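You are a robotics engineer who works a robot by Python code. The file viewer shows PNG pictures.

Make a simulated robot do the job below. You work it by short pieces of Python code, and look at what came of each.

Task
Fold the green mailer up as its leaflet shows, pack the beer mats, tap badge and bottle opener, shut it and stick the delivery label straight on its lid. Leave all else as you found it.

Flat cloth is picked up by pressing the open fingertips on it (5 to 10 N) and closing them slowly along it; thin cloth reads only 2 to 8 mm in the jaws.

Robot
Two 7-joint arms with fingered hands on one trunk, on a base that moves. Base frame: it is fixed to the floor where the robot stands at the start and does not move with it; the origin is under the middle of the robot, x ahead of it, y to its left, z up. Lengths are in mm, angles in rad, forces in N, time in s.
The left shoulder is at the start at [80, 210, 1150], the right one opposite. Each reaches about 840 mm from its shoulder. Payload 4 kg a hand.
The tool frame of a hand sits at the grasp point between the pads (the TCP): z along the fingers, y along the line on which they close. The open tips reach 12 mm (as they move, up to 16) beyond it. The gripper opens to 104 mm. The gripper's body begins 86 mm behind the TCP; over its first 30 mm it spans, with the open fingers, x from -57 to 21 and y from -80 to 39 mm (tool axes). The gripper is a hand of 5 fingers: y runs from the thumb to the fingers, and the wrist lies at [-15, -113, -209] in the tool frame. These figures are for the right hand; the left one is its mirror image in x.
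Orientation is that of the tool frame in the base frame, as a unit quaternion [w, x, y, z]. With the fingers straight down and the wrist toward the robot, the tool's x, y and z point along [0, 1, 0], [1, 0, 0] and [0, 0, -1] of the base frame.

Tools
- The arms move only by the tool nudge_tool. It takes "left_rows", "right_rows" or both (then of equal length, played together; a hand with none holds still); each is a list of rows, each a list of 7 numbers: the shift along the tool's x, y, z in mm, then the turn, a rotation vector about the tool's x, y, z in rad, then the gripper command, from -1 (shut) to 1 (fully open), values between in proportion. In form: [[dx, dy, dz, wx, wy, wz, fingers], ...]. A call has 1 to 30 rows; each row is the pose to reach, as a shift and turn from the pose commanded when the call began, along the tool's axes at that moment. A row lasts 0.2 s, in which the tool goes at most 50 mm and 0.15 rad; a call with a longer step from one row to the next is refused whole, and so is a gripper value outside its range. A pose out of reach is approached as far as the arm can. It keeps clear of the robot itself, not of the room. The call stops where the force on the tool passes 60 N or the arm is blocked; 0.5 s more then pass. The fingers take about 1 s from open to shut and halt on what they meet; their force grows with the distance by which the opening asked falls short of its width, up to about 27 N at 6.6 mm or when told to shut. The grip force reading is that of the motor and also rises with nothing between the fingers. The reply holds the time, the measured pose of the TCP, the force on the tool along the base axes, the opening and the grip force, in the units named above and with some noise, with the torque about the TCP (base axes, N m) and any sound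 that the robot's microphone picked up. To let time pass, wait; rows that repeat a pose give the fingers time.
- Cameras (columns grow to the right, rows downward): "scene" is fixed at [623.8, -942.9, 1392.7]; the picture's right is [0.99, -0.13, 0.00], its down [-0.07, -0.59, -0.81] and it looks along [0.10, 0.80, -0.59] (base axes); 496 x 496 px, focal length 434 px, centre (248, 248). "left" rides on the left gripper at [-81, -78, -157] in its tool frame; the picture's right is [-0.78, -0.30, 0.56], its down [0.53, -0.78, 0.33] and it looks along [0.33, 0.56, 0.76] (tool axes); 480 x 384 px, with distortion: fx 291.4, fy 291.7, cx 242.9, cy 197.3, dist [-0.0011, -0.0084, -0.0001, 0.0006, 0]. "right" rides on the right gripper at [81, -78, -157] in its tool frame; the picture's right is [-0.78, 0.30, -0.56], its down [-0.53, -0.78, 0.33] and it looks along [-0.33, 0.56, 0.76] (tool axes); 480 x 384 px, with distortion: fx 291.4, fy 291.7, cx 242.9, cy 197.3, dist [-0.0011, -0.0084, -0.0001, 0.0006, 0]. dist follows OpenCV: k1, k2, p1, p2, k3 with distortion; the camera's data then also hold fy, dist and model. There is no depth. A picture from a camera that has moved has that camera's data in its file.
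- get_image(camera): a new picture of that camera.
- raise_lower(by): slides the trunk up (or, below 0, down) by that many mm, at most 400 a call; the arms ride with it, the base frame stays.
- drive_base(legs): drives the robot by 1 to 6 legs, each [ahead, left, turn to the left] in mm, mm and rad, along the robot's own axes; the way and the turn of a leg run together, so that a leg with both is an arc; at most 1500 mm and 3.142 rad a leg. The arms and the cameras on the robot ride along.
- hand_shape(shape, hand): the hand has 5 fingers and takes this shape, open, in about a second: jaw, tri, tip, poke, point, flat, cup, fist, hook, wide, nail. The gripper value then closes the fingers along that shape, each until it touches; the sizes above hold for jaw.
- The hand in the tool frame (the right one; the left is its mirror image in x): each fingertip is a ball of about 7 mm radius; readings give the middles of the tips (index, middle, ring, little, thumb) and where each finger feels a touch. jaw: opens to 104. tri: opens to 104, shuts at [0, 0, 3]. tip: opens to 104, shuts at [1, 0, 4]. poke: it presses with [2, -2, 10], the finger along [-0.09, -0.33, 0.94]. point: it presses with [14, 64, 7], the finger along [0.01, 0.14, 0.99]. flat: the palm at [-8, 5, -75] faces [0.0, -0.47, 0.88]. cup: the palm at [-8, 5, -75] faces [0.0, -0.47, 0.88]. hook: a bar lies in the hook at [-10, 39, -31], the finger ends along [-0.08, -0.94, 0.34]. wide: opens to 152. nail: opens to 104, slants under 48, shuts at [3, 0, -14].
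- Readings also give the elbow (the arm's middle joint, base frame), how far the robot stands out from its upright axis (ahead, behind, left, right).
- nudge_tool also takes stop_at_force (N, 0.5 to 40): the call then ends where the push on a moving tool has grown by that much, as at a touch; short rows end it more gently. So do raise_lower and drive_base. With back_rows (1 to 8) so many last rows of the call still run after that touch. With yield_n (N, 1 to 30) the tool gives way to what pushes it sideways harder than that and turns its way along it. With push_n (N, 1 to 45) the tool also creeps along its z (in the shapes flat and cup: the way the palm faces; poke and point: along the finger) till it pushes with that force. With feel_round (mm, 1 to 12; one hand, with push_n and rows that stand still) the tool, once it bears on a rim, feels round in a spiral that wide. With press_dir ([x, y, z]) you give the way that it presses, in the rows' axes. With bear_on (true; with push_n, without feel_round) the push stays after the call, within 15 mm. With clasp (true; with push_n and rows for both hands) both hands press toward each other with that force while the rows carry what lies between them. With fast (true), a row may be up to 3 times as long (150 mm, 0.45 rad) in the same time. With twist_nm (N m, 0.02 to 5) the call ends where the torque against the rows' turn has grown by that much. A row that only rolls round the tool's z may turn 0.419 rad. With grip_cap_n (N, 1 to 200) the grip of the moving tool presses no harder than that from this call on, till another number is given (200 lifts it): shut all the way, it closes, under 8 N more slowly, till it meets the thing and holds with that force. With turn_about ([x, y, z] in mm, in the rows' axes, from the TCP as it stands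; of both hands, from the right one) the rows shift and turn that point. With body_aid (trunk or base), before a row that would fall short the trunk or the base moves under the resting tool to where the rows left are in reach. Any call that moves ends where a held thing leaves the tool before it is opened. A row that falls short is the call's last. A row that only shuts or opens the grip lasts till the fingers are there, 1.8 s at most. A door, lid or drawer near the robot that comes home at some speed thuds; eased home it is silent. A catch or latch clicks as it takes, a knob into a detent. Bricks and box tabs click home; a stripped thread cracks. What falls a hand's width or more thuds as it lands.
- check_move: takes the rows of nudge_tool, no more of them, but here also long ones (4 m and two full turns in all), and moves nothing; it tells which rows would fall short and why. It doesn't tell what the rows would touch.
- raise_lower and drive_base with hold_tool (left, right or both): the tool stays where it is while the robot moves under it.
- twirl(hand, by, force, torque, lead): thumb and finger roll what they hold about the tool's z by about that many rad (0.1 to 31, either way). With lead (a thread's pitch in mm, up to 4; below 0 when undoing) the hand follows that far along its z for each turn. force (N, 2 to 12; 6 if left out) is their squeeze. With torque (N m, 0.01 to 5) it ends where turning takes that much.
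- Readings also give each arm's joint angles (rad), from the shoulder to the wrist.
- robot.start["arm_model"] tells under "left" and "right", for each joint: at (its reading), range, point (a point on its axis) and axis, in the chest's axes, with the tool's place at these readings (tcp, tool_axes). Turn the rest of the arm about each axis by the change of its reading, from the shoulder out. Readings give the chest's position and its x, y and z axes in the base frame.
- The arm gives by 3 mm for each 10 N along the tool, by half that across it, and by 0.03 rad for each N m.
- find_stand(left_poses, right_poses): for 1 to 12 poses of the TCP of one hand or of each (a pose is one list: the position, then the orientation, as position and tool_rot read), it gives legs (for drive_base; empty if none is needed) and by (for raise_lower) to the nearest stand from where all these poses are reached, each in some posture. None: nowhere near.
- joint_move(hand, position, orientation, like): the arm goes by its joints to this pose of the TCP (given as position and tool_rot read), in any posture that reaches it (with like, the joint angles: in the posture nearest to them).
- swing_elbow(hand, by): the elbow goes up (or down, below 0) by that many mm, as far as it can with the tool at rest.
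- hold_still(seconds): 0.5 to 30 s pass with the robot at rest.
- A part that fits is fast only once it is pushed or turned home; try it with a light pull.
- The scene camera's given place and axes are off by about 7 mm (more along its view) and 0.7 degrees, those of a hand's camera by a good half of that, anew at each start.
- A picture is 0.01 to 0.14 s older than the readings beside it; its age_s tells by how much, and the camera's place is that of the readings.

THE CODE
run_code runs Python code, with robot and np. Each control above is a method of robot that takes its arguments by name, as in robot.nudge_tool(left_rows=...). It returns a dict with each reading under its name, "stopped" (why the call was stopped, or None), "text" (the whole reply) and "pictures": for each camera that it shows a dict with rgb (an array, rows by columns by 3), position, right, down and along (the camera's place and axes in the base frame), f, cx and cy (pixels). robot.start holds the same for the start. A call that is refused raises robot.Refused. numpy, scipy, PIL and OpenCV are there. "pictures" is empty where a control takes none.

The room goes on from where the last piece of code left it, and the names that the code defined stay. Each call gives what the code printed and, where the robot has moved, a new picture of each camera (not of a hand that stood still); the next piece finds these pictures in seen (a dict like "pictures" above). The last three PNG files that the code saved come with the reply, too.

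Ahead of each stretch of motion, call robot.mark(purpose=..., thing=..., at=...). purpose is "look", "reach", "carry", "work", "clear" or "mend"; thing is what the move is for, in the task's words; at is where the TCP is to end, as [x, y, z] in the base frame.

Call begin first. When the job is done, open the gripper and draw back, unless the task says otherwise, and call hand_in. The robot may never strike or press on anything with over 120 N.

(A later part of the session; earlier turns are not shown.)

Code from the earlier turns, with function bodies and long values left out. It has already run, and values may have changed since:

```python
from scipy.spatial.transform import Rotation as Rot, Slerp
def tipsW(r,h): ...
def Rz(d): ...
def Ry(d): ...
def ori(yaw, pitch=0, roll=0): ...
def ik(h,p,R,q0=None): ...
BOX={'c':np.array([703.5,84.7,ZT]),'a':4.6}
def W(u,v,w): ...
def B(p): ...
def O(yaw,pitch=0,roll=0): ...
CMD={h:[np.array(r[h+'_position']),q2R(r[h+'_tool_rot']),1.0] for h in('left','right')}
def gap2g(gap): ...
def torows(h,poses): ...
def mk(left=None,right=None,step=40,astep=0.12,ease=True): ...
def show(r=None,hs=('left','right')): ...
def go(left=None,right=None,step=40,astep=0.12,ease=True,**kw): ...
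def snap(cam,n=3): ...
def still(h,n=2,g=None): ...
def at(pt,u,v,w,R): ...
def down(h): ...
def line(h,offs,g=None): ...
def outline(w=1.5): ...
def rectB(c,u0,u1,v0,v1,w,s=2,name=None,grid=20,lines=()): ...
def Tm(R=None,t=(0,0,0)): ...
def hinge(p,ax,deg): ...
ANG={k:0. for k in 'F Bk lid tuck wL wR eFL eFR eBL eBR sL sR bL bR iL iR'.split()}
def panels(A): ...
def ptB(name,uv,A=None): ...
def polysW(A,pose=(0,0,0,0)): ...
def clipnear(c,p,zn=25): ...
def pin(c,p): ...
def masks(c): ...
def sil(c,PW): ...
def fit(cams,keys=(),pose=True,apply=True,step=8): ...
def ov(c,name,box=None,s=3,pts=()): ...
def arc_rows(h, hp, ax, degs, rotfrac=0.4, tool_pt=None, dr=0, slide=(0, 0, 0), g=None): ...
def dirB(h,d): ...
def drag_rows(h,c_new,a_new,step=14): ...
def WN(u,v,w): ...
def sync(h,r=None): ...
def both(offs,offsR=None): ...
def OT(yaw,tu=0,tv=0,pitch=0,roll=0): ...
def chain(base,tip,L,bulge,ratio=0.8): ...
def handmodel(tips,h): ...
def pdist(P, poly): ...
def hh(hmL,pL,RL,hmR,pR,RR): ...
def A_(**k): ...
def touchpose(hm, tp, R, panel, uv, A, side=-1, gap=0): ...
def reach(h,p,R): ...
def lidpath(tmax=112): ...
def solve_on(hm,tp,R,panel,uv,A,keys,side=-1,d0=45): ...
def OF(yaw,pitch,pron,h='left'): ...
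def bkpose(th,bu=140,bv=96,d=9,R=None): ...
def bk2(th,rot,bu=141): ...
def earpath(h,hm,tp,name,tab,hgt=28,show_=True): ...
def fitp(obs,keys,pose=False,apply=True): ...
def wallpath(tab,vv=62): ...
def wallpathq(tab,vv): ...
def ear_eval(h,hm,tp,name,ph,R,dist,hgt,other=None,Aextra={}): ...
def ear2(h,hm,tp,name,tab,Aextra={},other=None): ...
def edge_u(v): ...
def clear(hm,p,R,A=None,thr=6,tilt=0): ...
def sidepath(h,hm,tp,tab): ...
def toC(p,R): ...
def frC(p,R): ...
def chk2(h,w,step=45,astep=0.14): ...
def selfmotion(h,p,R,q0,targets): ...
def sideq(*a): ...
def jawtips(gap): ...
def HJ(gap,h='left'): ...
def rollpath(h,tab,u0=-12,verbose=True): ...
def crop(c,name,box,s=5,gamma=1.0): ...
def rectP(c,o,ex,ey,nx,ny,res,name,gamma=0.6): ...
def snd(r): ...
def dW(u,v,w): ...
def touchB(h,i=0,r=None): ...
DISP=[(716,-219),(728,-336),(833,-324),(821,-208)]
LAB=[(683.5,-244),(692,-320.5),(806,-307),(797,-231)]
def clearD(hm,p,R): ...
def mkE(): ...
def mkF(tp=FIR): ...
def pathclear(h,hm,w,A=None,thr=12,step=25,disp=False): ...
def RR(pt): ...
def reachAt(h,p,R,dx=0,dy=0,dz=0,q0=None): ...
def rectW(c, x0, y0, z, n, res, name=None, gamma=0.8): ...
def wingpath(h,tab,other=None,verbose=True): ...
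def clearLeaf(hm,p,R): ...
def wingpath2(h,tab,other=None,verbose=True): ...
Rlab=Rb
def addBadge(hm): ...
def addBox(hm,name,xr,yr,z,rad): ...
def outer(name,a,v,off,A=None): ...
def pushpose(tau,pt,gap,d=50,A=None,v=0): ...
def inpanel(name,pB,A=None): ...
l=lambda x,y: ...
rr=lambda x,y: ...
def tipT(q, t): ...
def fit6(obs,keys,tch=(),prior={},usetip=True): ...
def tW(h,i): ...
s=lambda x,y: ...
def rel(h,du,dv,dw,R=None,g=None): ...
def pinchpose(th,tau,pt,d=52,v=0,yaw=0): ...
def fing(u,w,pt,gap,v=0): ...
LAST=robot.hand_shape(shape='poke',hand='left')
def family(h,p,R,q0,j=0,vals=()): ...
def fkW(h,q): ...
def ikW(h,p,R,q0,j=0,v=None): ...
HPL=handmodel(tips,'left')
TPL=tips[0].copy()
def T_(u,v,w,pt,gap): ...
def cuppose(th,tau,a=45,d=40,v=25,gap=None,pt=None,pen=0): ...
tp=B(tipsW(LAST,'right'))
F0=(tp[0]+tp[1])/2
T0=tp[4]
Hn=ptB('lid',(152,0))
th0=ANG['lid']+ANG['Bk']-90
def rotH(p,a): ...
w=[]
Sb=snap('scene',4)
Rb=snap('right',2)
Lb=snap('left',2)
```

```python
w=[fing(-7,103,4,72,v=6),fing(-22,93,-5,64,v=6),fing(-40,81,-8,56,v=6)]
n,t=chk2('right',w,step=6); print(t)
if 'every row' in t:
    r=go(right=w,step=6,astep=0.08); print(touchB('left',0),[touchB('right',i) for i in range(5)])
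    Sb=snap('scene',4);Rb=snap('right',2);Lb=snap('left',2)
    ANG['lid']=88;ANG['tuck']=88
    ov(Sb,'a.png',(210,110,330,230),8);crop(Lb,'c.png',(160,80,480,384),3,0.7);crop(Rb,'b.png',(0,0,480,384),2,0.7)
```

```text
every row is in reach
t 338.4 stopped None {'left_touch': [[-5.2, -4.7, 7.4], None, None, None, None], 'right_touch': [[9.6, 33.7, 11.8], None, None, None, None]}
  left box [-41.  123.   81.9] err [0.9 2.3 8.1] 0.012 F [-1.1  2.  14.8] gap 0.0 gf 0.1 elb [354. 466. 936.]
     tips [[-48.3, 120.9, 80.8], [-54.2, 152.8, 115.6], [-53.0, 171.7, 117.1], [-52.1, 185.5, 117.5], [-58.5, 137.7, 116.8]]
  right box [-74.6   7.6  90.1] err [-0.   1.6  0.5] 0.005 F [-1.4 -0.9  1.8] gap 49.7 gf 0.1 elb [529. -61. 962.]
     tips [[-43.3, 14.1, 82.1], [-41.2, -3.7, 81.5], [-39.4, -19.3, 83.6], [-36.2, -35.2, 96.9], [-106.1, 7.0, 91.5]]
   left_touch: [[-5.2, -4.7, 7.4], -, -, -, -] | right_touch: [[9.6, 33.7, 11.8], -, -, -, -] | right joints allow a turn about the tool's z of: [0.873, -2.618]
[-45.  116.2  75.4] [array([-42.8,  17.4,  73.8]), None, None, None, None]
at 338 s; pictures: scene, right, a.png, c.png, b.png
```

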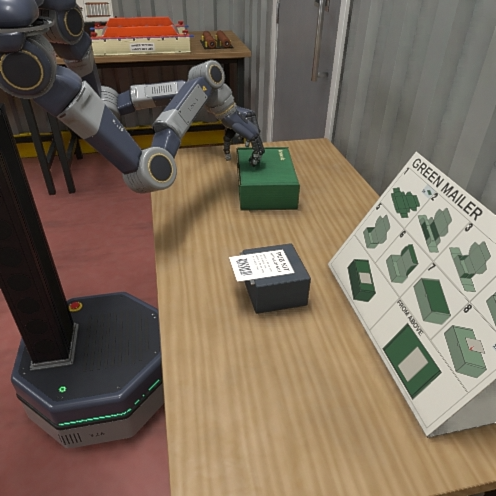

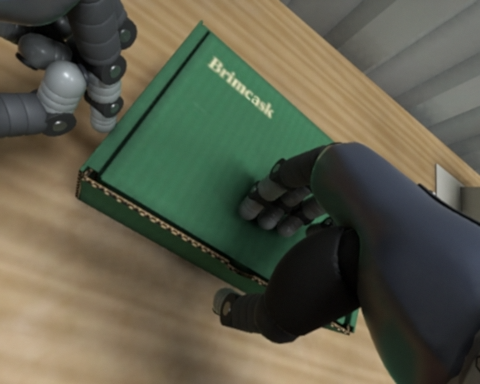

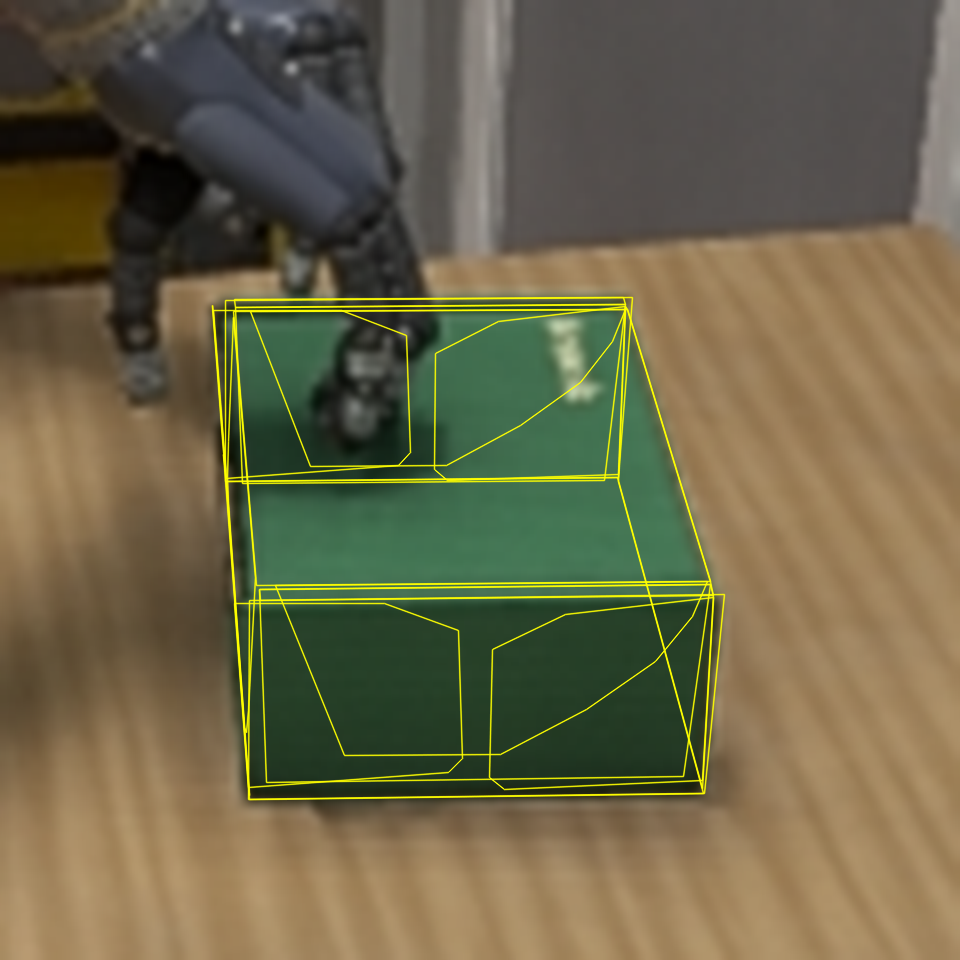

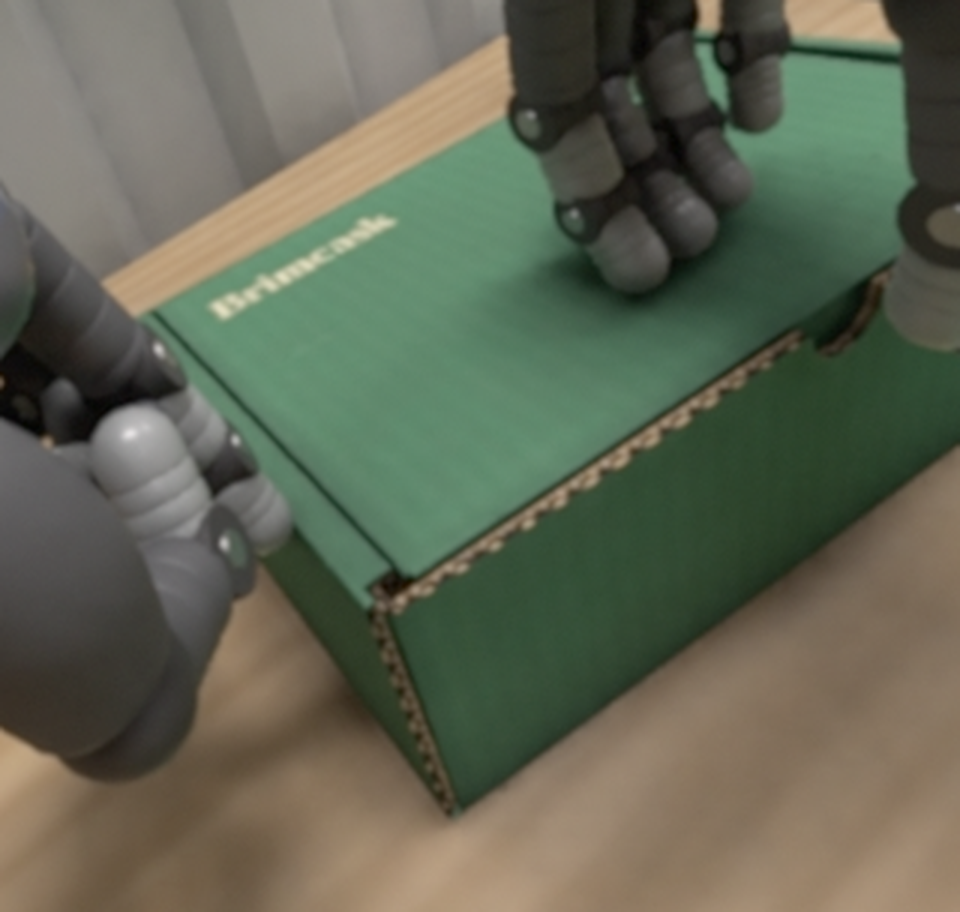

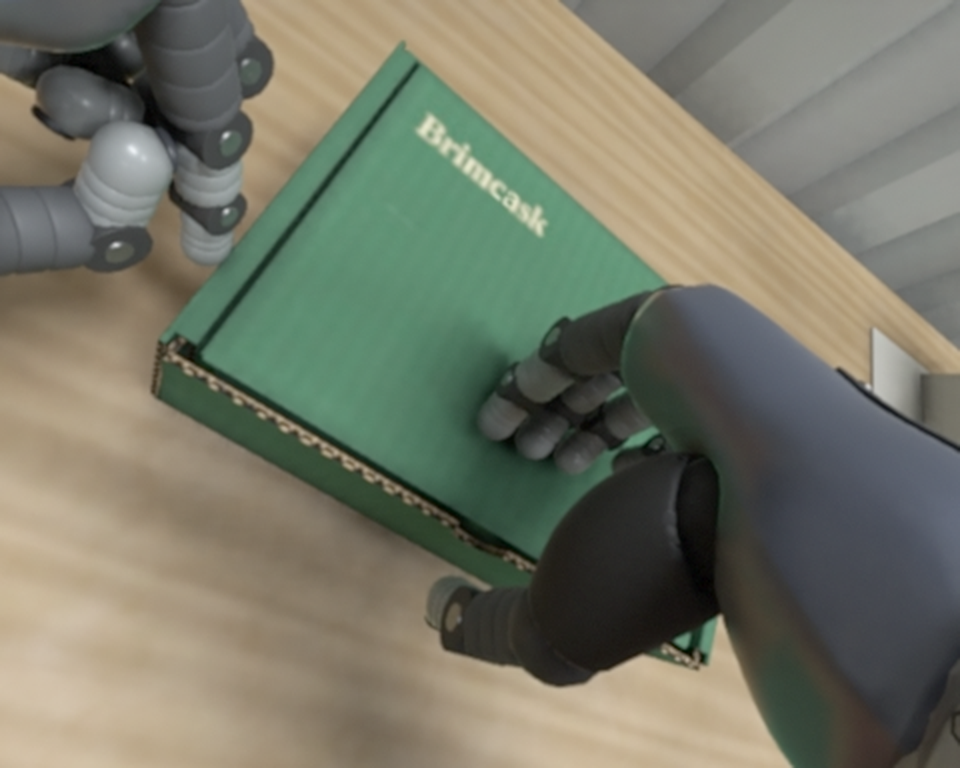

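```python
print(LAB,DISP)
ANG['lid']=88.5;ANG['tuck']=88
for pt in(55,62,70,78):
    R=ori(6.5,pt); p=np.array([700,-281,856.5])-R@[0,0,3.5]
    R2=O(0,pt); p2=at([0,0,3.5],-45,-19,100,R2)
    print(pt,reachAt('right',p,R,q0=np.array([-0.5,0.5,0,1.8,0,-0.5,0])),clearD(HJ(30,'right'),p,R),clear(HJ(30,'right'),p,R,thr=40),'|',reachAt('right',p2,R2),clear(HJ(0,'right'),p2,R2,thr=30))
crop(Sb,'a.png',(320,140,496,440),4); crop(Rlab,'b.png',(0,0,480,384),2)
```

```text
[(683.5, -244), (692, -320.5), (806, -307), (797, -231)] [(716, -219), (728, -336), (833, -324), (821, -208)]
55 (0, 0.95, [-0.3, -0.1, 1.3, 1.5, 1.8, -1.1, -1.7]) ('middle', 10) {} | (0, 0.79, [0.3, 0.3, -1.4, 1.4, -1.3, -1.2, 1.7]) {'F': ('thumbM', 17.1, '+'), 'lid': ('thumb', 9.7, '-'), 'tuck': ('thumb', 16.0, '+')}
62 (0, 0.55, [-0.8, -0.6, 1.1, 1.4, -0.3, 0.8, 0.8]) ('middle', 12) {} | (0, 0.77, [0.2, 0.3, -1.4, 1.3, -1.5, -1.2, 1.8]) {'F': ('thumbM', 13.3, '+'), 'lid': ('thumb', 9.2, '-'), 'tuck': ('thumbM', 13.2, '-')}
70 (0, 0.75, [-0.7, -0.4, 1.3, 1.3, -0.5, 1.0, 0.8]) ('middle', 13) {'table': ('wrist', 24.4)} | (0, 0.69, [0.2, 0.3, -1.4, 1.2, -1.6, -1.3, 2.0]) {'F': ('thumbM', 8.8, '-'), 'lid': ('thumbM', 8.3, '-'), 'tuck': ('thumbM', 8.8, '-'), 'table': ('wrist', 1.3)}
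78 (0, 0.77, [-0.8, -0.4, 1.4, 1.1, -0.3, 1.2, 0.7]) ('middle', 14) {'table': ('wrist', -0.8)} | (0, 0.62, [0.1, 0.3, -1.2, 1.1, -1.8, -1.4, 2.1]) {'F': ('thumbM', 2.7, '-'), 'lid': ('thumbM', 4.0, '-'), 'tuck': ('thumbM', 4.5, '-'), 'table': ('wrist', -38.0)}
at 338 s; pictures: a.png, b.png
```

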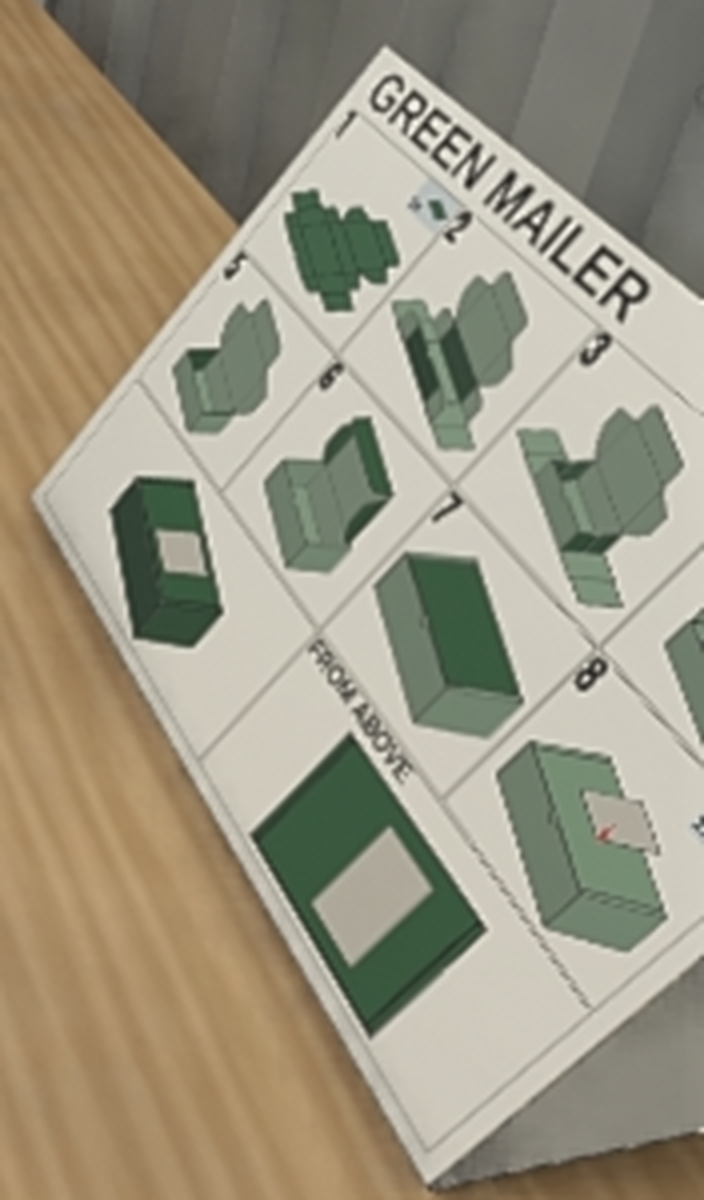

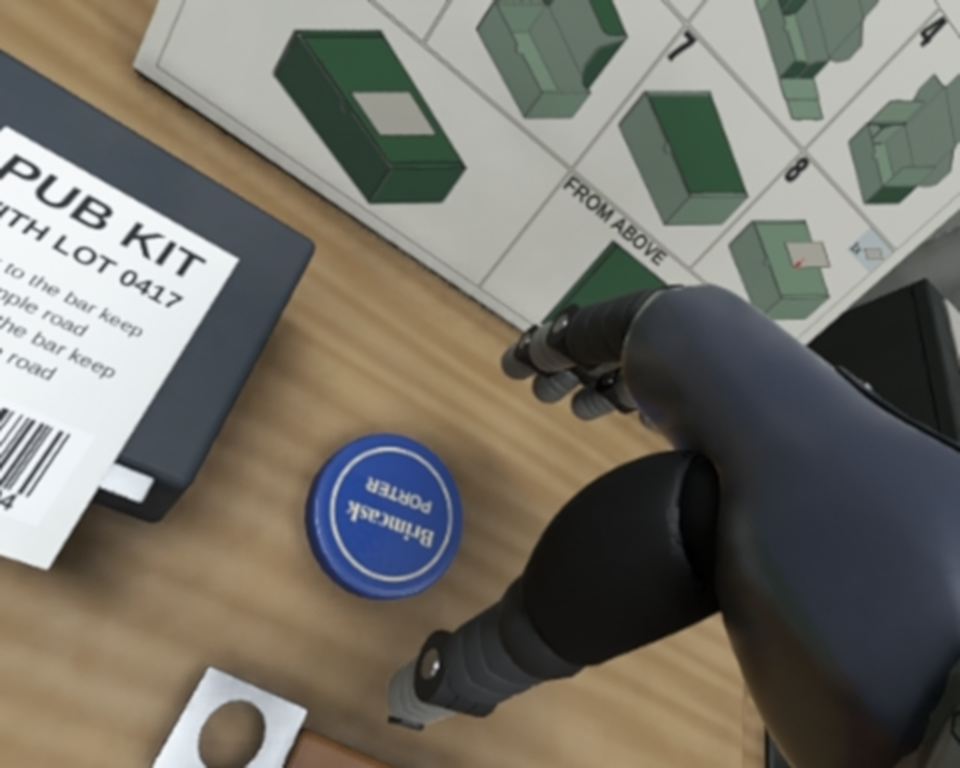

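```python
LY=6.5; LN=np.array([687.7,-282.2,856.5]); le=Rz(LY)@[1,0,0]
def LP(s,dz,pt,gap,dv=0): 
    R=ori(LY,pt); return (LN+le*s+Rz(LY)@[0,dv,dz]-R@[0,0,3.5],R,gap2g(gap))
for pt in(55,62):
    w=[T_(-80,0,140,0,50),(np.array([690,-60,985.]),ori(0,22),gap2g(50)),LP(-35,60,45,44),LP(-20,5,pt,40),LP(14,0,pt,40)]
    print(pt,chk2('right',w))
    w2=w+[LP(0,40,pt,0),(np.array([700,-80,960.]),ori(2,pt),-1),(at([0,0,3.5],-45,-19,135,O(0,pt)),O(0,pt),-1),(at([0,0,3.5],-45,-19,97,O(0,pt)),O(0,pt),-1)]
    o=mk(right=w2,step=45,astep=.14)['right']; n=len(o); idx=np.unique(np.linspace(0,n-1,min(n,30)).round().astype(int))
    print(n,robot.check_move(right_rows=torows('right',[o[i] for i in idx]))['text'][:600])
Cx=np.array(LAST['chest axes']); cch=np.array(LAST['chest position'])
q=np.array(LAST['right_joint angles'])
for p,R,g in o[::2]:
    q,e,m,el=ik('right',Cx@(p-cch),Cx@R,q); print(np.round(p),np.round(q,2),round(e),round(m,2),np.round(Cx.T@el+cch))
```

```text
55 (18, 'every row is in reach')
34 every row is in reach
right fingertips at the last pose, as now bent (base frame): [[799.0, 158.0, 905.0], [799.0, 141.0, 907.0], [797.0, 125.0, 910.0], [786.0, 110.0, 918.0], [760.0, 155.0, 852.0]]
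62 (19, 'every row is in reach')
35 right hand would fall short: row 28, 29, 30 (row 28: joint 2, 7 at its end (1 is at the shoulder); short by 16.0 mm and 0.017 rad; another posture of the arm reaches the last pose; with body_aid the robot looks for a place from which the rows are in reach)
right fingertips at the last pose, as now bent (base frame): [[796.0, 158.0, 907.0], [796.0, 141.0, 909.0], [793.0, 126.0, 912.0], [781.0, 110.0, 919.0], [764.0, 155.0, 849.0]]
[751. 179. 893.] [-0.01  0.82 -0.92  1.47  0.17 -1.71  1.05] 0 0.3 [548. -80. 985.]
[740. 158. 940.] [ 0.17  0.98 -1.21  1.69  0.27 -1.76  1.24] 0 0.24 [ 578. -125. 1025.]
[723.  92. 965.] [ 0.48  1.15 -1.49  1.99  0.38 -1.72  1.39] 0 0.28 [ 579. -208. 1074.]
[704.   5. 981.] [ 0.88  1.32 -1.71  2.26  0.36 -1.54  1.48] 0 0.3 [ 524. -307. 1126.]
[687. -73. 985.] [ 1.39  1.3  -1.88  2.41  0.16 -1.19  1.34] 0 0.16 [ 391. -370. 1122.]
[ 671. -162.  973.] [ 1.75  1.68 -2.23  2.34 -0.47 -0.64  1.96] 0 0.12 [ 290. -378. 1244.]
[ 657. -246.  949.] [ 1.84  1.78 -2.49  2.08 -1.42 -0.66  2.84] 0 0.02 [ 267. -366. 1275.]
[ 650. -286.  921.] [ 1.87  1.63 -2.57  1.88 -1.71 -0.81  3.  ] 13 0.0 [ 261. -373. 1233.]
[ 658. -286.  874.] [ 1.87  1.3  -2.57  1.6  -1.91 -0.99  3.  ] 27 0.0 [ 262. -368. 1133.]
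[ 698. -281.  860.] [ 1.77  1.19 -2.57  1.46 -1.89 -1.11  3.  ] 18 0.0 [ 292. -366. 1102.]
[ 685. -283.  899.] [ 1.82  1.3  -2.57  1.6  -1.87 -1.09  3.  ] 16 0.0 [ 274. -372. 1135.]
[ 687. -241.  927.] [ 1.83  1.34 -2.57  1.75 -1.8  -1.06  2.9 ] 0 0.0 [ 272. -373. 1146.]
[ 693. -153.  952.] [ 1.8   1.22 -2.57  1.99 -1.61 -1.02  2.47] 0 0.0 [ 282. -367. 1111.]
[701. -70. 960.] [ 1.57  1.03 -2.57  2.07 -1.39 -1.19  2.08] 0 0.0 [ 347. -350. 1059.]
[725.  17. 956.] [ 1.19  0.78 -2.37  1.96 -1.25 -1.36  1.81] 0 0.2 [ 422. -289.  995.]
[757. 102. 944.] [ 0.92  0.35 -1.94  1.72 -1.41 -1.16  1.62] 0 0.63 [ 395. -178.  918.]
[777. 151. 924.] [ 0.13  0.19 -1.06  1.49 -1.58 -1.08  1.65] 0 0.93 [ 381. -104.  901.]
[778. 153. 881.] [-0.01  0.17 -0.93  1.33 -1.68 -1.1   1.81] 0 0.91 [377. -97. 900.]
at 338 s; pictures: scene
```

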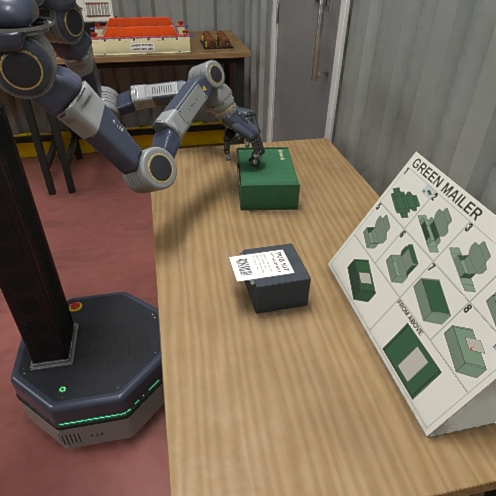

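```python
def route(pt):
    return [T_(-80,0,140,0,50),(np.array([700,-60,975.]),ori(0,28),gap2g(50)),LP(-35,55,50,44),LP(-20,5,pt,40),LP(14,0,pt,40),LP(0,40,pt,0),(np.array([720,-80,940.]),ori(2,pt),-1),(at([0,0,3.5],-45,-19,135,O(0,pt)),O(0,pt),-1),(at([0,0,3.5],-45,-19,97,O(0,pt)),O(0,pt),-1)]
hd=np.array([np.cos(.079),np.sin(.079),0]); lf=np.array([-np.sin(.079),np.cos(.079),0])
RPL=O(-40,35,0)
for dx,dy in[(50,0),(80,0),(110,0),(140,0),(80,60),(110,60)]:
    sh=hd*dx+lf*dy
    w2=[(p+sh,R,g) for p,R,g in route(60)]
    o=mk(right=w2,step=45,astep=.14)['right']; n=len(o); idx=np.unique(np.linspace(0,n-1,min(n,30)).round().astype(int))
    print(dx,dy,robot.check_move(right_rows=torows('right',[o[i] for i in idx]))['text'].split('\n')[0][:110])
    q=np.array(LAST['right_joint angles']); out=[]
    for p,R,g in o:
        q,e,m,el=ik('right',Cx@(p-cch),Cx@R,q); out.append(round(m,1))
    print('   ',out[::2],'left',reachAt('left',at(TPL,45,-19,84,RPL)+sh,RPL))
```

```text
50 0 right hand would fall short: row 28, 29, 30 (row 28: joint 2, 7 at its end (1 is at the shoulder); short by 12
    [np.float64(0.3), np.float64(0.4), np.float64(0.5), np.float64(0.5), np.float64(0.4), np.float64(0.4), np.float64(0.6), np.float64(0.8), np.float64(0.8), np.float64(0.9), np.float64(1.0), np.float64(0.8), np.float64(0.7), np.float64(0.7), np.float64(0.4), np.float64(0.0), np.float64(0.0)] left (0, 0.85, [0.2, 0.8, -0.8, 0.9, 1.6, -0.5, -1.1])
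80 0 right hand would fall short: row 28, 29, 30 (row 28: joint 2, 7 at its end (1 is at the shoulder); short by 17
    [np.float64(0.4), np.float64(0.5), np.float64(0.6), np.float64(0.5), np.float64(0.5), np.float64(0.4), np.float64(0.5), np.float64(0.8), np.float64(0.9), np.float64(0.9), np.float64(0.9), np.float64(1.0), np.float64(0.8), np.float64(0.8), np.float64(0.4), np.float64(0.1), np.float64(0.0), np.float64(0.0)] left (0, 0.64, [0.2, 0.9, -0.9, 0.7, 1.8, -0.5, -1.3])
110 0 right hand would fall short: row 28, 29, 30 (row 28: joint 1, 7 at its end (1 is at the shoulder); short by 26
    [np.float64(0.4), np.float64(0.6), np.float64(0.6), np.float64(0.6), np.float64(0.7), np.float64(0.5), np.float64(0.6), np.float64(0.7), np.float64(0.9), np.float64(0.9), np.float64(0.9), np.float64(1.0), np.float64(0.9), np.float64(0.8), np.float64(0.9), np.float64(1.1), np.float64(1.1), np.float64(1.1)] left (0, 0.37, [-0.0, 1.0, -0.4, 0.4, 1.6, -0.7, -1.5])
140 0 right hand would fall short: row 28, 29, 30 (row 28: joint 7 at its end (1 is at the shoulder); short by 30.0 
    [np.float64(0.4), np.float64(0.6), np.float64(0.7), np.float64(0.6), np.float64(0.7), np.float64(0.7), np.float64(0.6), np.float64(0.7), np.float64(0.9), np.float64(1.0), np.float64(0.9), np.float64(1.0), np.float64(1.1), np.float64(0.9), np.float64(0.9), np.float64(0.6), np.float64(0.1), np.float64(0.0), np.float64(0.0)] left (7, 0.0, [-0.1, 1.2, 0.5, 0.0, 1.0, -0.7, -1.8])
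80 60 right hand would fall short: row 27, 28, 29, 30 (row 27: joint 2, 7 at its end (1 is at the shoulder); short b
    [np.float64(0.4), np.float64(0.5), np.float64(0.5), np.float64(0.5), np.float64(0.6), np.float64(0.4), np.float64(0.4), np.float64(0.6), np.float64(0.8), np.float64(1.0), np.float64(1.0), np.float64(0.9), np.float64(0.7), np.float64(0.7), np.float64(0.4), np.float64(0.0), np.float64(0.0), np.float64(0.0)] left (0, 0.67, [0.3, 0.9, -0.9, 0.7, 1.9, -0.6, -1.4])
110 60 right hand would fall short: row 27, 28, 29, 30 (row 27: joint 1, 2, 7 at its end (1 is at the shoulder); shor
    [np.float64(0.4), np.float64(0.5), np.float64(0.6), np.float64(0.6), np.float64(0.6), np.float64(0.6), np.float64(0.5), np.float64(0.6), np.float64(0.8), np.float64(1.0), np.float64(1.0), np.float64(1.0), np.float64(0.8), np.float64(0.8), np.float64(0.3), np.float64(0.1), np.float64(0.0), np.float64(0.0)] left (0, 0.4, [0.1, 1.0, -0.4, 0.4, 1.6, -0.8, -1.5])
at 338 s; pictures: scene
```

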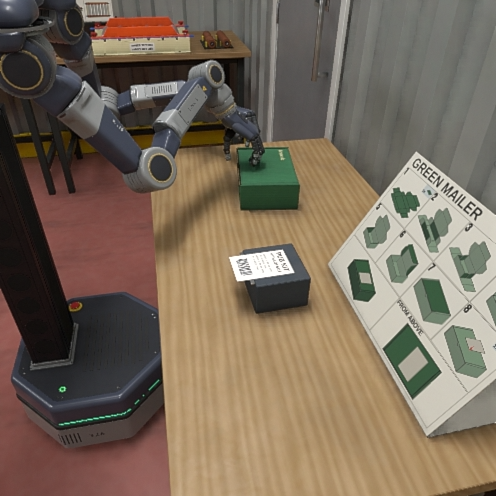

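```python
def RC(yaw,pt,rz): return ori(yaw,pt)@Rot.from_rotvec([0,0,np.radians(rz)]).as_matrix()
def LC(s,dz,pt,gap,dv=0): 
    R=RC(LY,pt,180); return (LN+le*s+Rz(LY)@[0,dv,dz]-R@[0,0,3.5],R,gap2g(gap))
ba=BOX['a']
def routeC(sg,pt=84):
    Rb_=RC(ba,70,180)
    return [T_(-80,0,140,0,50),(np.array([700,-40,985.]),RC(0,35,sg*60),gap2g(50)),(np.array([660,-200,960.]),RC(4,65,sg*130),gap2g(40)),LC(-30,10,pt,36),LC(14,0,pt,36),LC(0,40,pt,0),(np.array([720,-80,940.]),RC(2,78,180),-1),(at([0,0,3.5],-45,-19,135,Rb_),Rb_,-1),(at([0,0,3.5],-45,-19,103,Rb_),Rb_,-1)]
for sg in(1,-1):
  for dx in(0,50,100):
    w2=[(p+hd*dx,R,g) for p,R,g in routeC(sg)]
    o=mk(right=w2,step=45,astep=.14)['right']; n=len(o); idx=np.unique(np.linspace(0,n-1,min(n,30)).round().astype(int))
    try: print(sg,dx,n,robot.check_move(right_rows=torows('right',[o[i] for i in idx]))['text'].split('\n')[0][:130])
    except Exception as e: print(e)
    q=np.array(LAST['right_joint angles']); out=[]
    for i,(p,R,g) in enumerate(o):
        q,e,m,el=ik('right',Cx@(p-cch),Cx@R,q); out.append(round(float(m),1))
        if i in(int(n*.68),n-1): print('     ',np.round(q,1),np.round(Cx.T@el+cch))
    print('   ',out[::2])
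```

```text
1 0 48 right hand would fall short: row 28, 29, 30 (row 28: joint 2, 7 at its end (1 is at the shoulder); short by 20.0 mm and 0.017 rad;
      [ 0.4 -0.   0.6  1.9  0.7 -1.4  2.2] [321. -68. 898.]
      [ 1.7 -1.2 -1.5  1.6 -1.  -0.9  3. ] [ 322.  191. 1077.]
    [0.3, 0.3, 0.3, 0.2, 0.1, 0.0, 0.0, 0.0, 0.0, 0.2, 0.1, 0.0, 0.0, 0.0, 0.5, 0.6, 0.6, 0.5, 0.4, 0.1, 0.2, 0.1, 0.0, 0.0]
1 50 49 right hand would fall short: row 29, 30 (row 29: joint 7 at its end (1 is at the shoulder); short by 21.0 mm and 0.017 rad; anothe
      [-0.1  0.2  1.   1.8  0.5 -1.4  2.2] [375. -61. 900.]
      [-1.2  1.6  2.1  1.4 -1.6 -0.5  3. ] [ 409.  207. 1212.]
    [0.3, 0.4, 0.4, 0.3, 0.2, 0.0, 0.0, 0.0, 0.1, 0.4, 0.3, 0.3, 0.3, 0.4, 0.5, 0.6, 0.7, 0.5, 0.5, 0.5, 0.5, 0.6, 0.2, 0.0, 0.0]
1 100 50 right hand would fall short: row 28, 29, 30 (row 28: joint 7 at its end (1 is at the shoulder); short by 10.0 mm and 0.0 rad; anot
      [-0.2  0.5  1.3  1.6  0.3 -1.4  2. ] [459. -24. 930.]
      [-1.1  1.5  2.   1.2 -1.6 -0.5  3. ] [ 445.  196. 1196.]
    [0.4, 0.5, 0.5, 0.4, 0.3, 0.2, 0.2, 0.5, 0.6, 0.5, 0.5, 0.5, 0.5, 0.5, 0.6, 0.6, 0.6, 0.6, 0.5, 0.6, 0.6, 0.7, 0.4, 0.0, 0.0]
-1 0 50 right hand would fall short: row 17, 18, 19, 20, 28, 29, 30 (row 17: joint 1, 7 at its end (1 is at the shoulder); short by 22.0 m
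      [ 1.7  1.6 -2.4  1.9 -0.5 -0.2 -1.2] [ 307. -383. 1215.]
      [ 0.1  1.3 -1.7  1.5  0.7 -1.4 -1.5] [ 620. -118. 1108.]
    [0.3, 0.4, 0.5, 0.5, 0.4, 0.3, 0.3, 0.4, 0.3, 0.2, 0.2, 0.1, 0.1, 0.0, 0.0, 0.0, 0.0, 0.1, 0.1, 0.2, 0.3, 0.4, 0.6, 0.5, 0.6]
-1 50 50 right hand would fall short: row 18, 19, 20, 29, 30 (row 18: joint 1, 7 at its end (1 is at the shoulder); short by 35.0 mm and 0.
      [ 1.6  1.5 -2.3  1.7 -0.  -0.2 -1.6] [ 344. -384. 1196.]
      [ 0.1  1.2 -1.6  1.3  0.7 -1.4 -1.6] [ 617. -111. 1096.]
    [0.3, 0.4, 0.6, 0.7, 0.6, 0.5, 0.5, 0.5, 0.5, 0.5, 0.4, 0.4, 0.3, 0.1, 0.0, 0.2, 0.2, 0.2, 0.3, 0.3, 0.5, 0.6, 0.6, 0.6, 0.6]
-1 100 52 right hand would fall short: row 29, 30 (row 29: joint 7 at its end (1 is at the shoulder); short by 32.0 mm and 0.035 rad; anothe
      [ 1.4  1.5 -2.3  1.6  0.2 -0.2 -1.8] [ 389. -379. 1181.]
      [ 0.   1.2 -1.5  1.1  0.7 -1.3 -1.8] [ 616.  -93. 1092.]
    [0.4, 0.5, 0.6, 0.7, 0.8, 0.7, 0.7, 0.7, 0.7, 0.7, 0.6, 0.5, 0.4, 0.4, 0.2, 0.2, 0.2, 0.2, 0.3, 0.3, 0.5, 0.7, 0.7, 0.7, 0.7, 0.7]
at 338 s; pictures: scene
```

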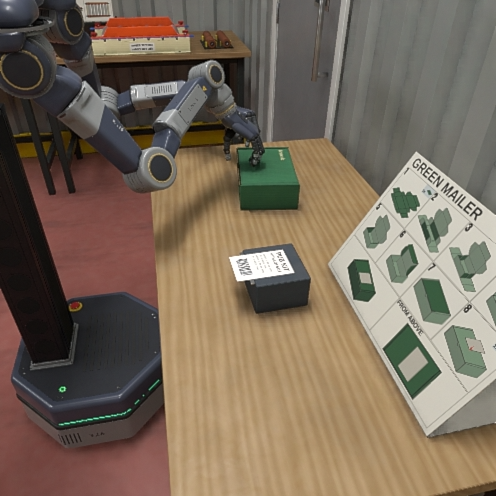

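```python
def RL(yaw,nose,psi,pt=84):   # label frame yaw/nose-down, hand yawed by psi on the label, thumb on top
    return Rz(yaw)@Ry(nose)@RC(psi,pt,180)
print(np.round(Ry(10)@[1,0,0],2))
def routeC2(sg,psi):
    R1=RL(LY,0,psi); z1=R1[:,2]; g=LN+le*14-R1@[0,0,3.5]; Rb_=RL(ba,14,psi)
    return [T_(-80,0,140,0,50),(np.array([700,-40,985.]),RC(psi*.3,35,sg*60),gap2g(50)),(g+[-35,70,100],RC(psi*.7+4,65,sg*130),gap2g(40)),(g-z1*45+[0,0,8],R1,gap2g(36)),(g,R1,gap2g(36)),(g+[-14,0,40],R1,-1),(np.array([720,-80,940.]),RL(2,6,psi),-1),(at([0,0,3.5],-45,-19,135,Rb_),Rb_,-1),(at([0,0,3.5],-45,-19,103,Rb_),Rb_,-1)]
for sg in(1,-1):
 for psi in(-20,20,35,50):
  for dx in(0,70):
    w2=[(p+hd*dx,R,g) for p,R,g in routeC2(sg,psi)]
    o=mk(right=w2,step=45,astep=.14)['right']; n=len(o); idx=np.unique(np.linspace(0,n-1,min(n,30)).round().astype(int))
    print(sg,psi,dx,n,robot.check_move(right_rows=torows('right',[o[i] for i in idx]))['text'].split('\n')[0][:130])
```

```text
[ 0.98  0.   -0.17]
1 -20 0 50 every row is in reach
1 -20 70 51 every row is in reach
1 20 0 47 every row is in reach
1 20 70 47 every row is in reach
1 35 0 46 every row is in reach
1 35 70 46 every row is in reach
1 50 0 45 every row is in reach
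1 50 70 46 every row is in reach
-1 -20 0 48 right hand would fall short: row 17, 18, 19, 20, 21, 22, 23, 24, 25 (row 17: joint 1, 7 at its end (1 is at the shoulder); short b
-1 -20 70 49 right hand would fall short: row 19, 20, 21 (row 19: joint 1, 7 at its end (1 is at the shoulder); short by 27.0 mm and 0.227 rad;
-1 20 0 52 right hand would fall short: row 17, 18 (row 17: joint 7 at its end (1 is at the shoulder); short by 29.0 mm and 0.227 rad; anothe
-1 20 70 53 right hand would fall short: row 17, 18, 19 (row 17: joint 7 at its end (1 is at the shoulder); short by 23.0 mm and 0.192 rad; an
-1 35 0 53 right hand would fall short: row 16 (row 16: joint 7 at its end (1 is at the shoulder); short by 11.0 mm and 0.105 rad; another po
-1 35 70 54 right hand would fall short: row 17, 18 (row 17: joint 7 at its end (1 is at the shoulder); short by 27.0 mm and 0.244 rad; anothe
-1 50 0 55 right hand would fall short: row 16, 17 (row 16: joint 6, 7 at its end (1 is at the shoulder); short by 16.0 mm and 0.157 rad; ano
-1 50 70 56 right hand would fall short: row 16 (row 16: joint 7 at its end (1 is at the shoulder); short by 7.0 mm and 0.07 rad; another post
at 338 s; pictures: scene
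```

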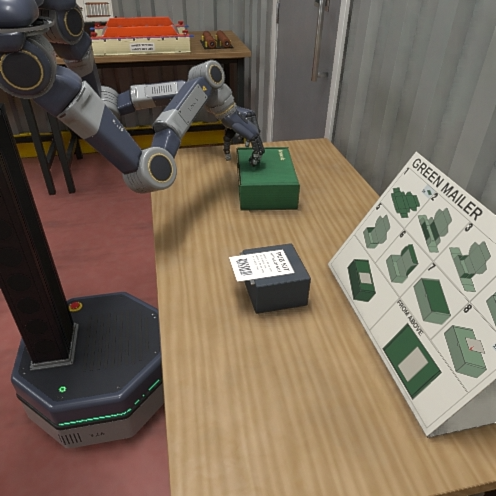

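```python
RP=O(-35,26,-5)
wl=[rel('left',0,2,30),(at(TPL,-15,105,135,O(-25,25,-14)),O(-25,25,-14))]
wr=[(CMD['right'][0]+dW(-2,-2,22),CMD['right'][1],CMD['right'][2]),(W(-85,-25,150),RC(ba,2,8),gap2g(50))]
print(chk2('left',wl),chk2('right',wr))
robot.mark(purpose='clear',thing='lid of the green mailer',at=wr[-1][0].tolist())
r=go(left=wl,right=wr,step=18)
Sb=snap('scene',5);Rb=snap('right',3);Lb=snap('left',3)
ANG['F']=89
fit([Sb,Rb,Lb],['lid','F','Bk'],pose=True,apply=True,step=3)
ov(Sb,'a.png',(210,110,330,230),8);ov(Lb,'c.png',None,2);ov(Rb,'b.png',None,2)
```

```text
(2, 'every row is in reach') (3, 'every row is in reach')
t 340.6 stopped None {}
  left box [-15.4 107.3 136.9] err [ 1.3 -0.7  0.1] 0.003 F [ 0.4  0.2 -0.2] gap 0.0 gf 0.1 elb [406. 497. 967.]
     tips [[-14.7, 103.9, 134.4], [-26.3, 134.2, 173.7], [-23.1, 152.6, 177.5], [-20.8, 166.0, 179.6], [-32.3, 119.7, 173.0]]
  right box [-84.4 -24.7 150. ] err [0.6 0.3 0. ] 0.005 F [-0.6 -0.1  0.8] gap 49.7 gf 0.0 elb [529. -72. 965.]
     tips [[-51.6, -22.7, 147.5], [-54.9, -39.7, 147.0], [-54.8, -56.2, 149.7], [-56.0, -72.0, 163.1], [-115.4, -20.9, 146.0]]
   left joints allow a turn about the tool's z of: [2.443, -3.316] | right joints allow a turn about the tool's z of: [2.443, -4.014]
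fit 20741 -> 20391 pose [ 0.3 -1.6  0.2] {'lid': np.float64(89.1), 'F': np.float64(91.4), 'Bk': np.float64(91.4)}
at 341 s; pictures: scene, right, left, a.png, c.png, b.png
```

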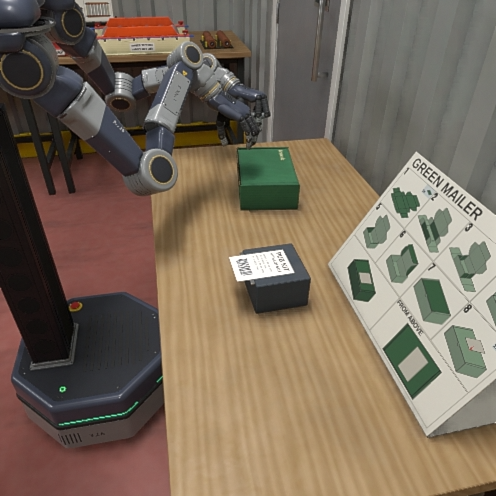

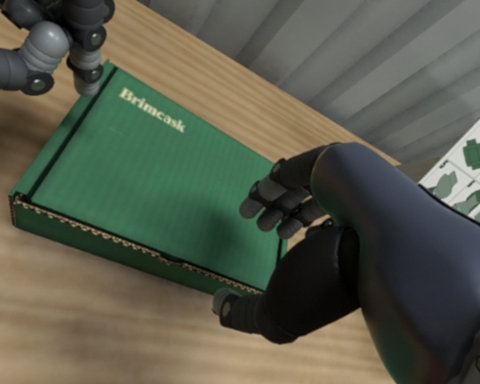

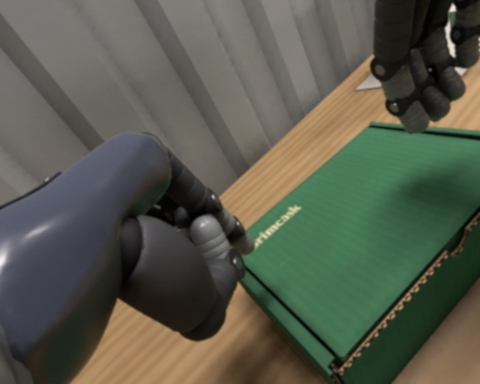

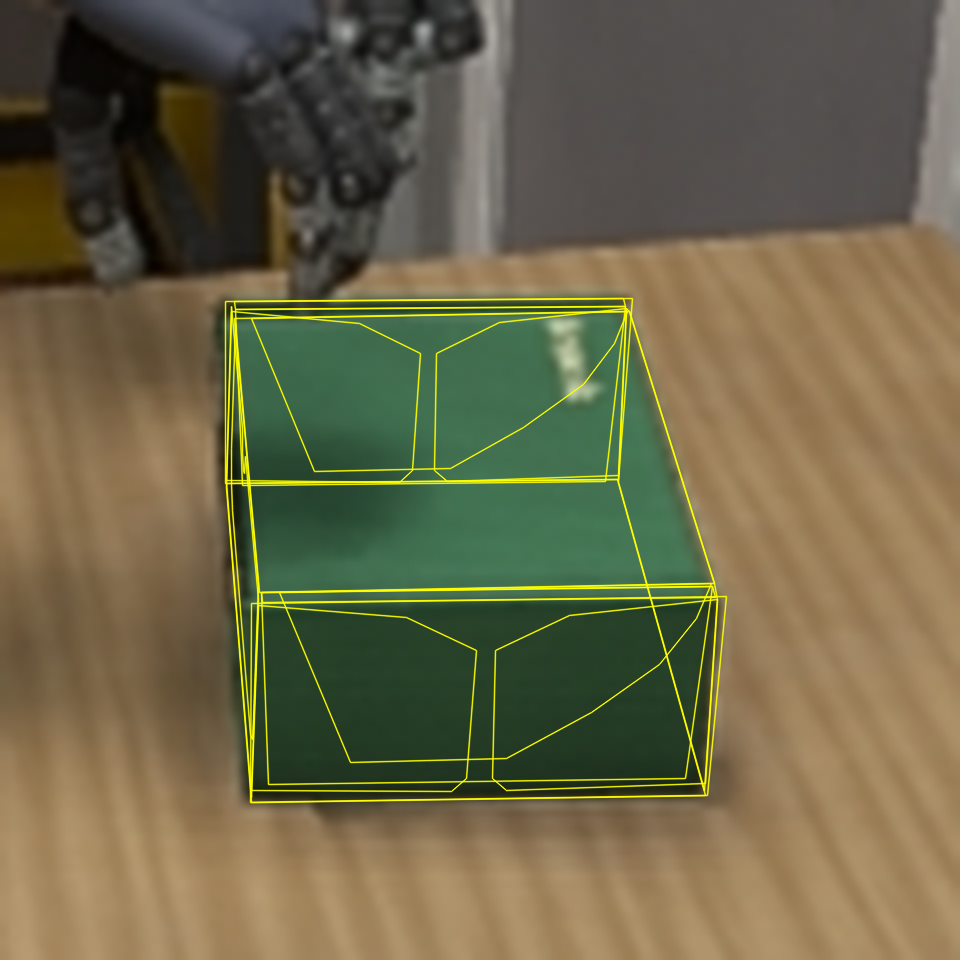

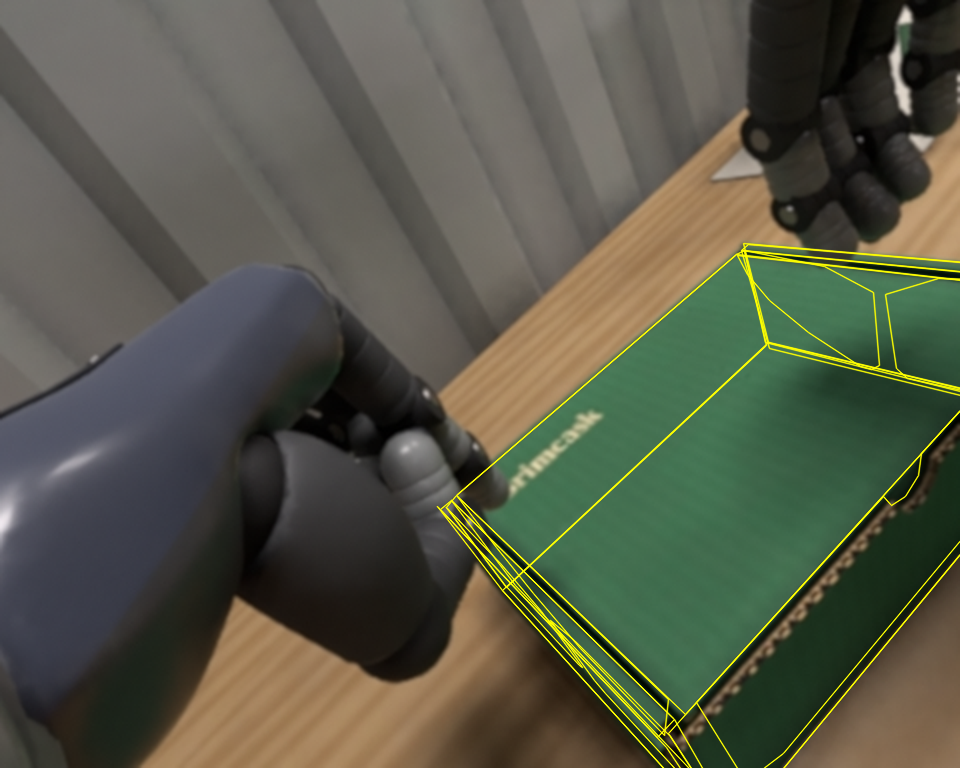

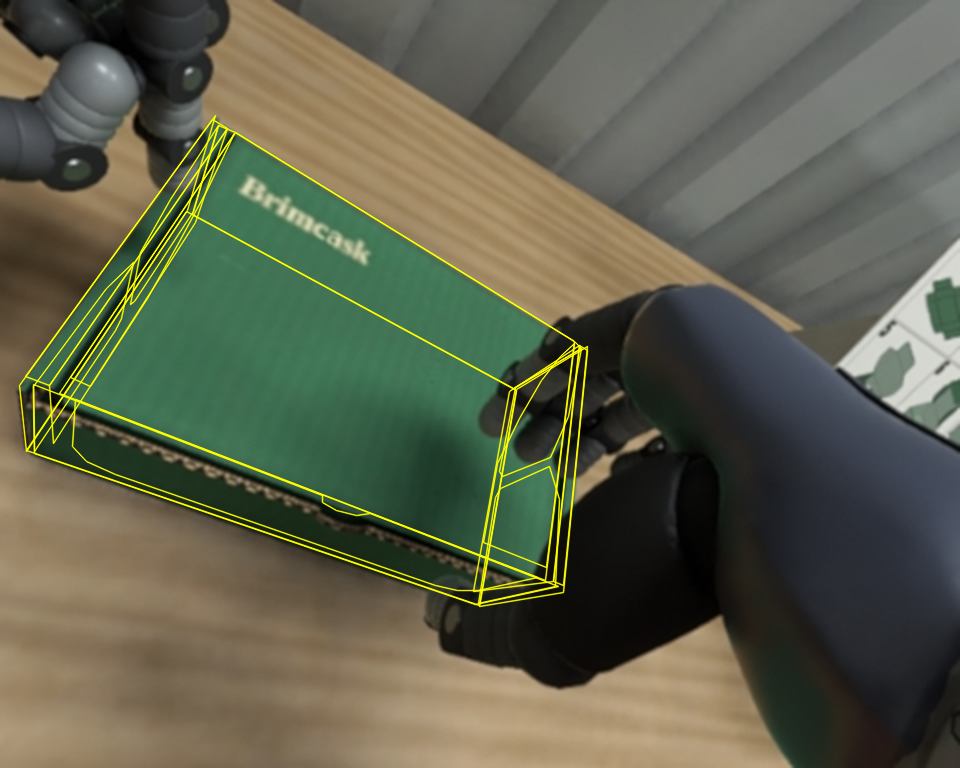

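```python
ANG['F']=86; ba=BOX['a']; PSI=20
R1=RL(LY,0,PSI); z1=R1[:,2]; gP=LN+le*16-R1@[0,0,3.5]
w=[(np.array([700,-20,985.]),RC(6,35,60),gap2g(44)),(gP+[-42,55,95],RC(18,65,130),gap2g(34)),(gP-z1*48+[0,0,6],R1,gap2g(28))]
print(chk2('right',w)); print(pathclear('right',HJ(36,'right'),w,thr=60,disp=True))
print('grasp',clear(HJ(26,'right'),gP,R1,thr=60),clearD(HJ(26,'right'),gP,R1))
hm=HJ(0,'right'); X=gP+hm[1]@R1.T; print([(n,np.round((x-LN)@Rz(LY)).tolist()) for n,x in zip(hm[0],X) if n in('index','middle','ring','little','thumb')][3::4])
for nose in(10,14,18,22):
    Rb_=RL(ba,nose,PSI); hgt=77+98*np.sin(np.radians(nose)); p=at([0,0,3.5],57-98*np.cos(np.radians(nose)),-19,hgt,Rb_); print(nose,round(hgt),clear(hm,p,Rb_,thr=15))
```

```text
(23, 'every row is in reach')
(32, {'disp': ('index', 21, 29), 'table': ('middleP', 37.2, 31)})
grasp {'table': ('middleP', 28.4)} ('index', 11)
[('index', [18.0, -6.0, -7.0]), ('middle', [12.0, 10.0, -7.0]), ('ring', [3.0, 24.0, -8.0]), ('little', [-14.0, 34.0, -8.0]), ('thumb', [16.0, 0.0, 8.0])]
10 94 {'F': ('indexP', -10.4, '-'), 'lid': ('middleM', -9.8, '+'), 'tuck': ('indexM', -10.1, '+')}
14 101 {'F': ('indexP', -4.2, '-'), 'lid': ('indexM', -3.2, '-'), 'tuck': ('indexM', -2.6, '+')}
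18 107 {'F': ('indexP', 5.6, '+'), 'lid': ('indexM', 5.1, '-'), 'tuck': ('indexM', 6.6, '+')}
22 114 {'lid': ('indexM', 12.9, '-')}
at 341 s; pictures: scene
```

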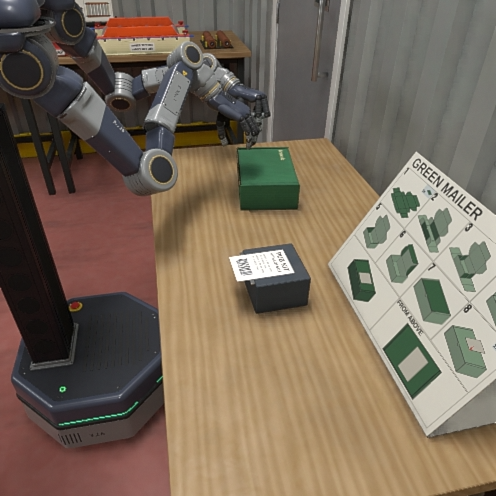

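```python
robot.mark(purpose='reach',thing='delivery label',at=gP.tolist())
r=go(right=w,step=45,astep=0.14,quiet=True); show(r,('right',)); print(r['right_joint angles'])
Sb=snap('scene',5);Rb=snap('right',4)
LABW=[np.array([x,y,856.5]) for x,y in LAB]
ov(Rb,'b.png',None,2,pts=LABW+[LN+le*16]);ov(Sb,'a.png',(170,200,330,330),6,pts=LABW)
```

```text
t 346.2 stopped None {}
  right box [-137.8 -480.5   85.5] err [-1.2  0.4 -0.4] 0.003 F [ 0.  -0.1 -0.4] gap 27.4 gf 0.1 elb [ 357. -117.  901.]
     tips [[-132.9, -484.4, 64.2], [-141.4, -470.0, 64.1], [-153.3, -457.0, 63.0], [-171.6, -452.6, 62.3], [-133.1, -478.2, 106.6]]
   right joints allow a turn about the tool's z of: [1.745, -4.014]
[1.178, 0.19, 0.049, 1.662, 0.841, -1.787, 1.756]
at 346 s; pictures: scene, right, b.png, a.png
```

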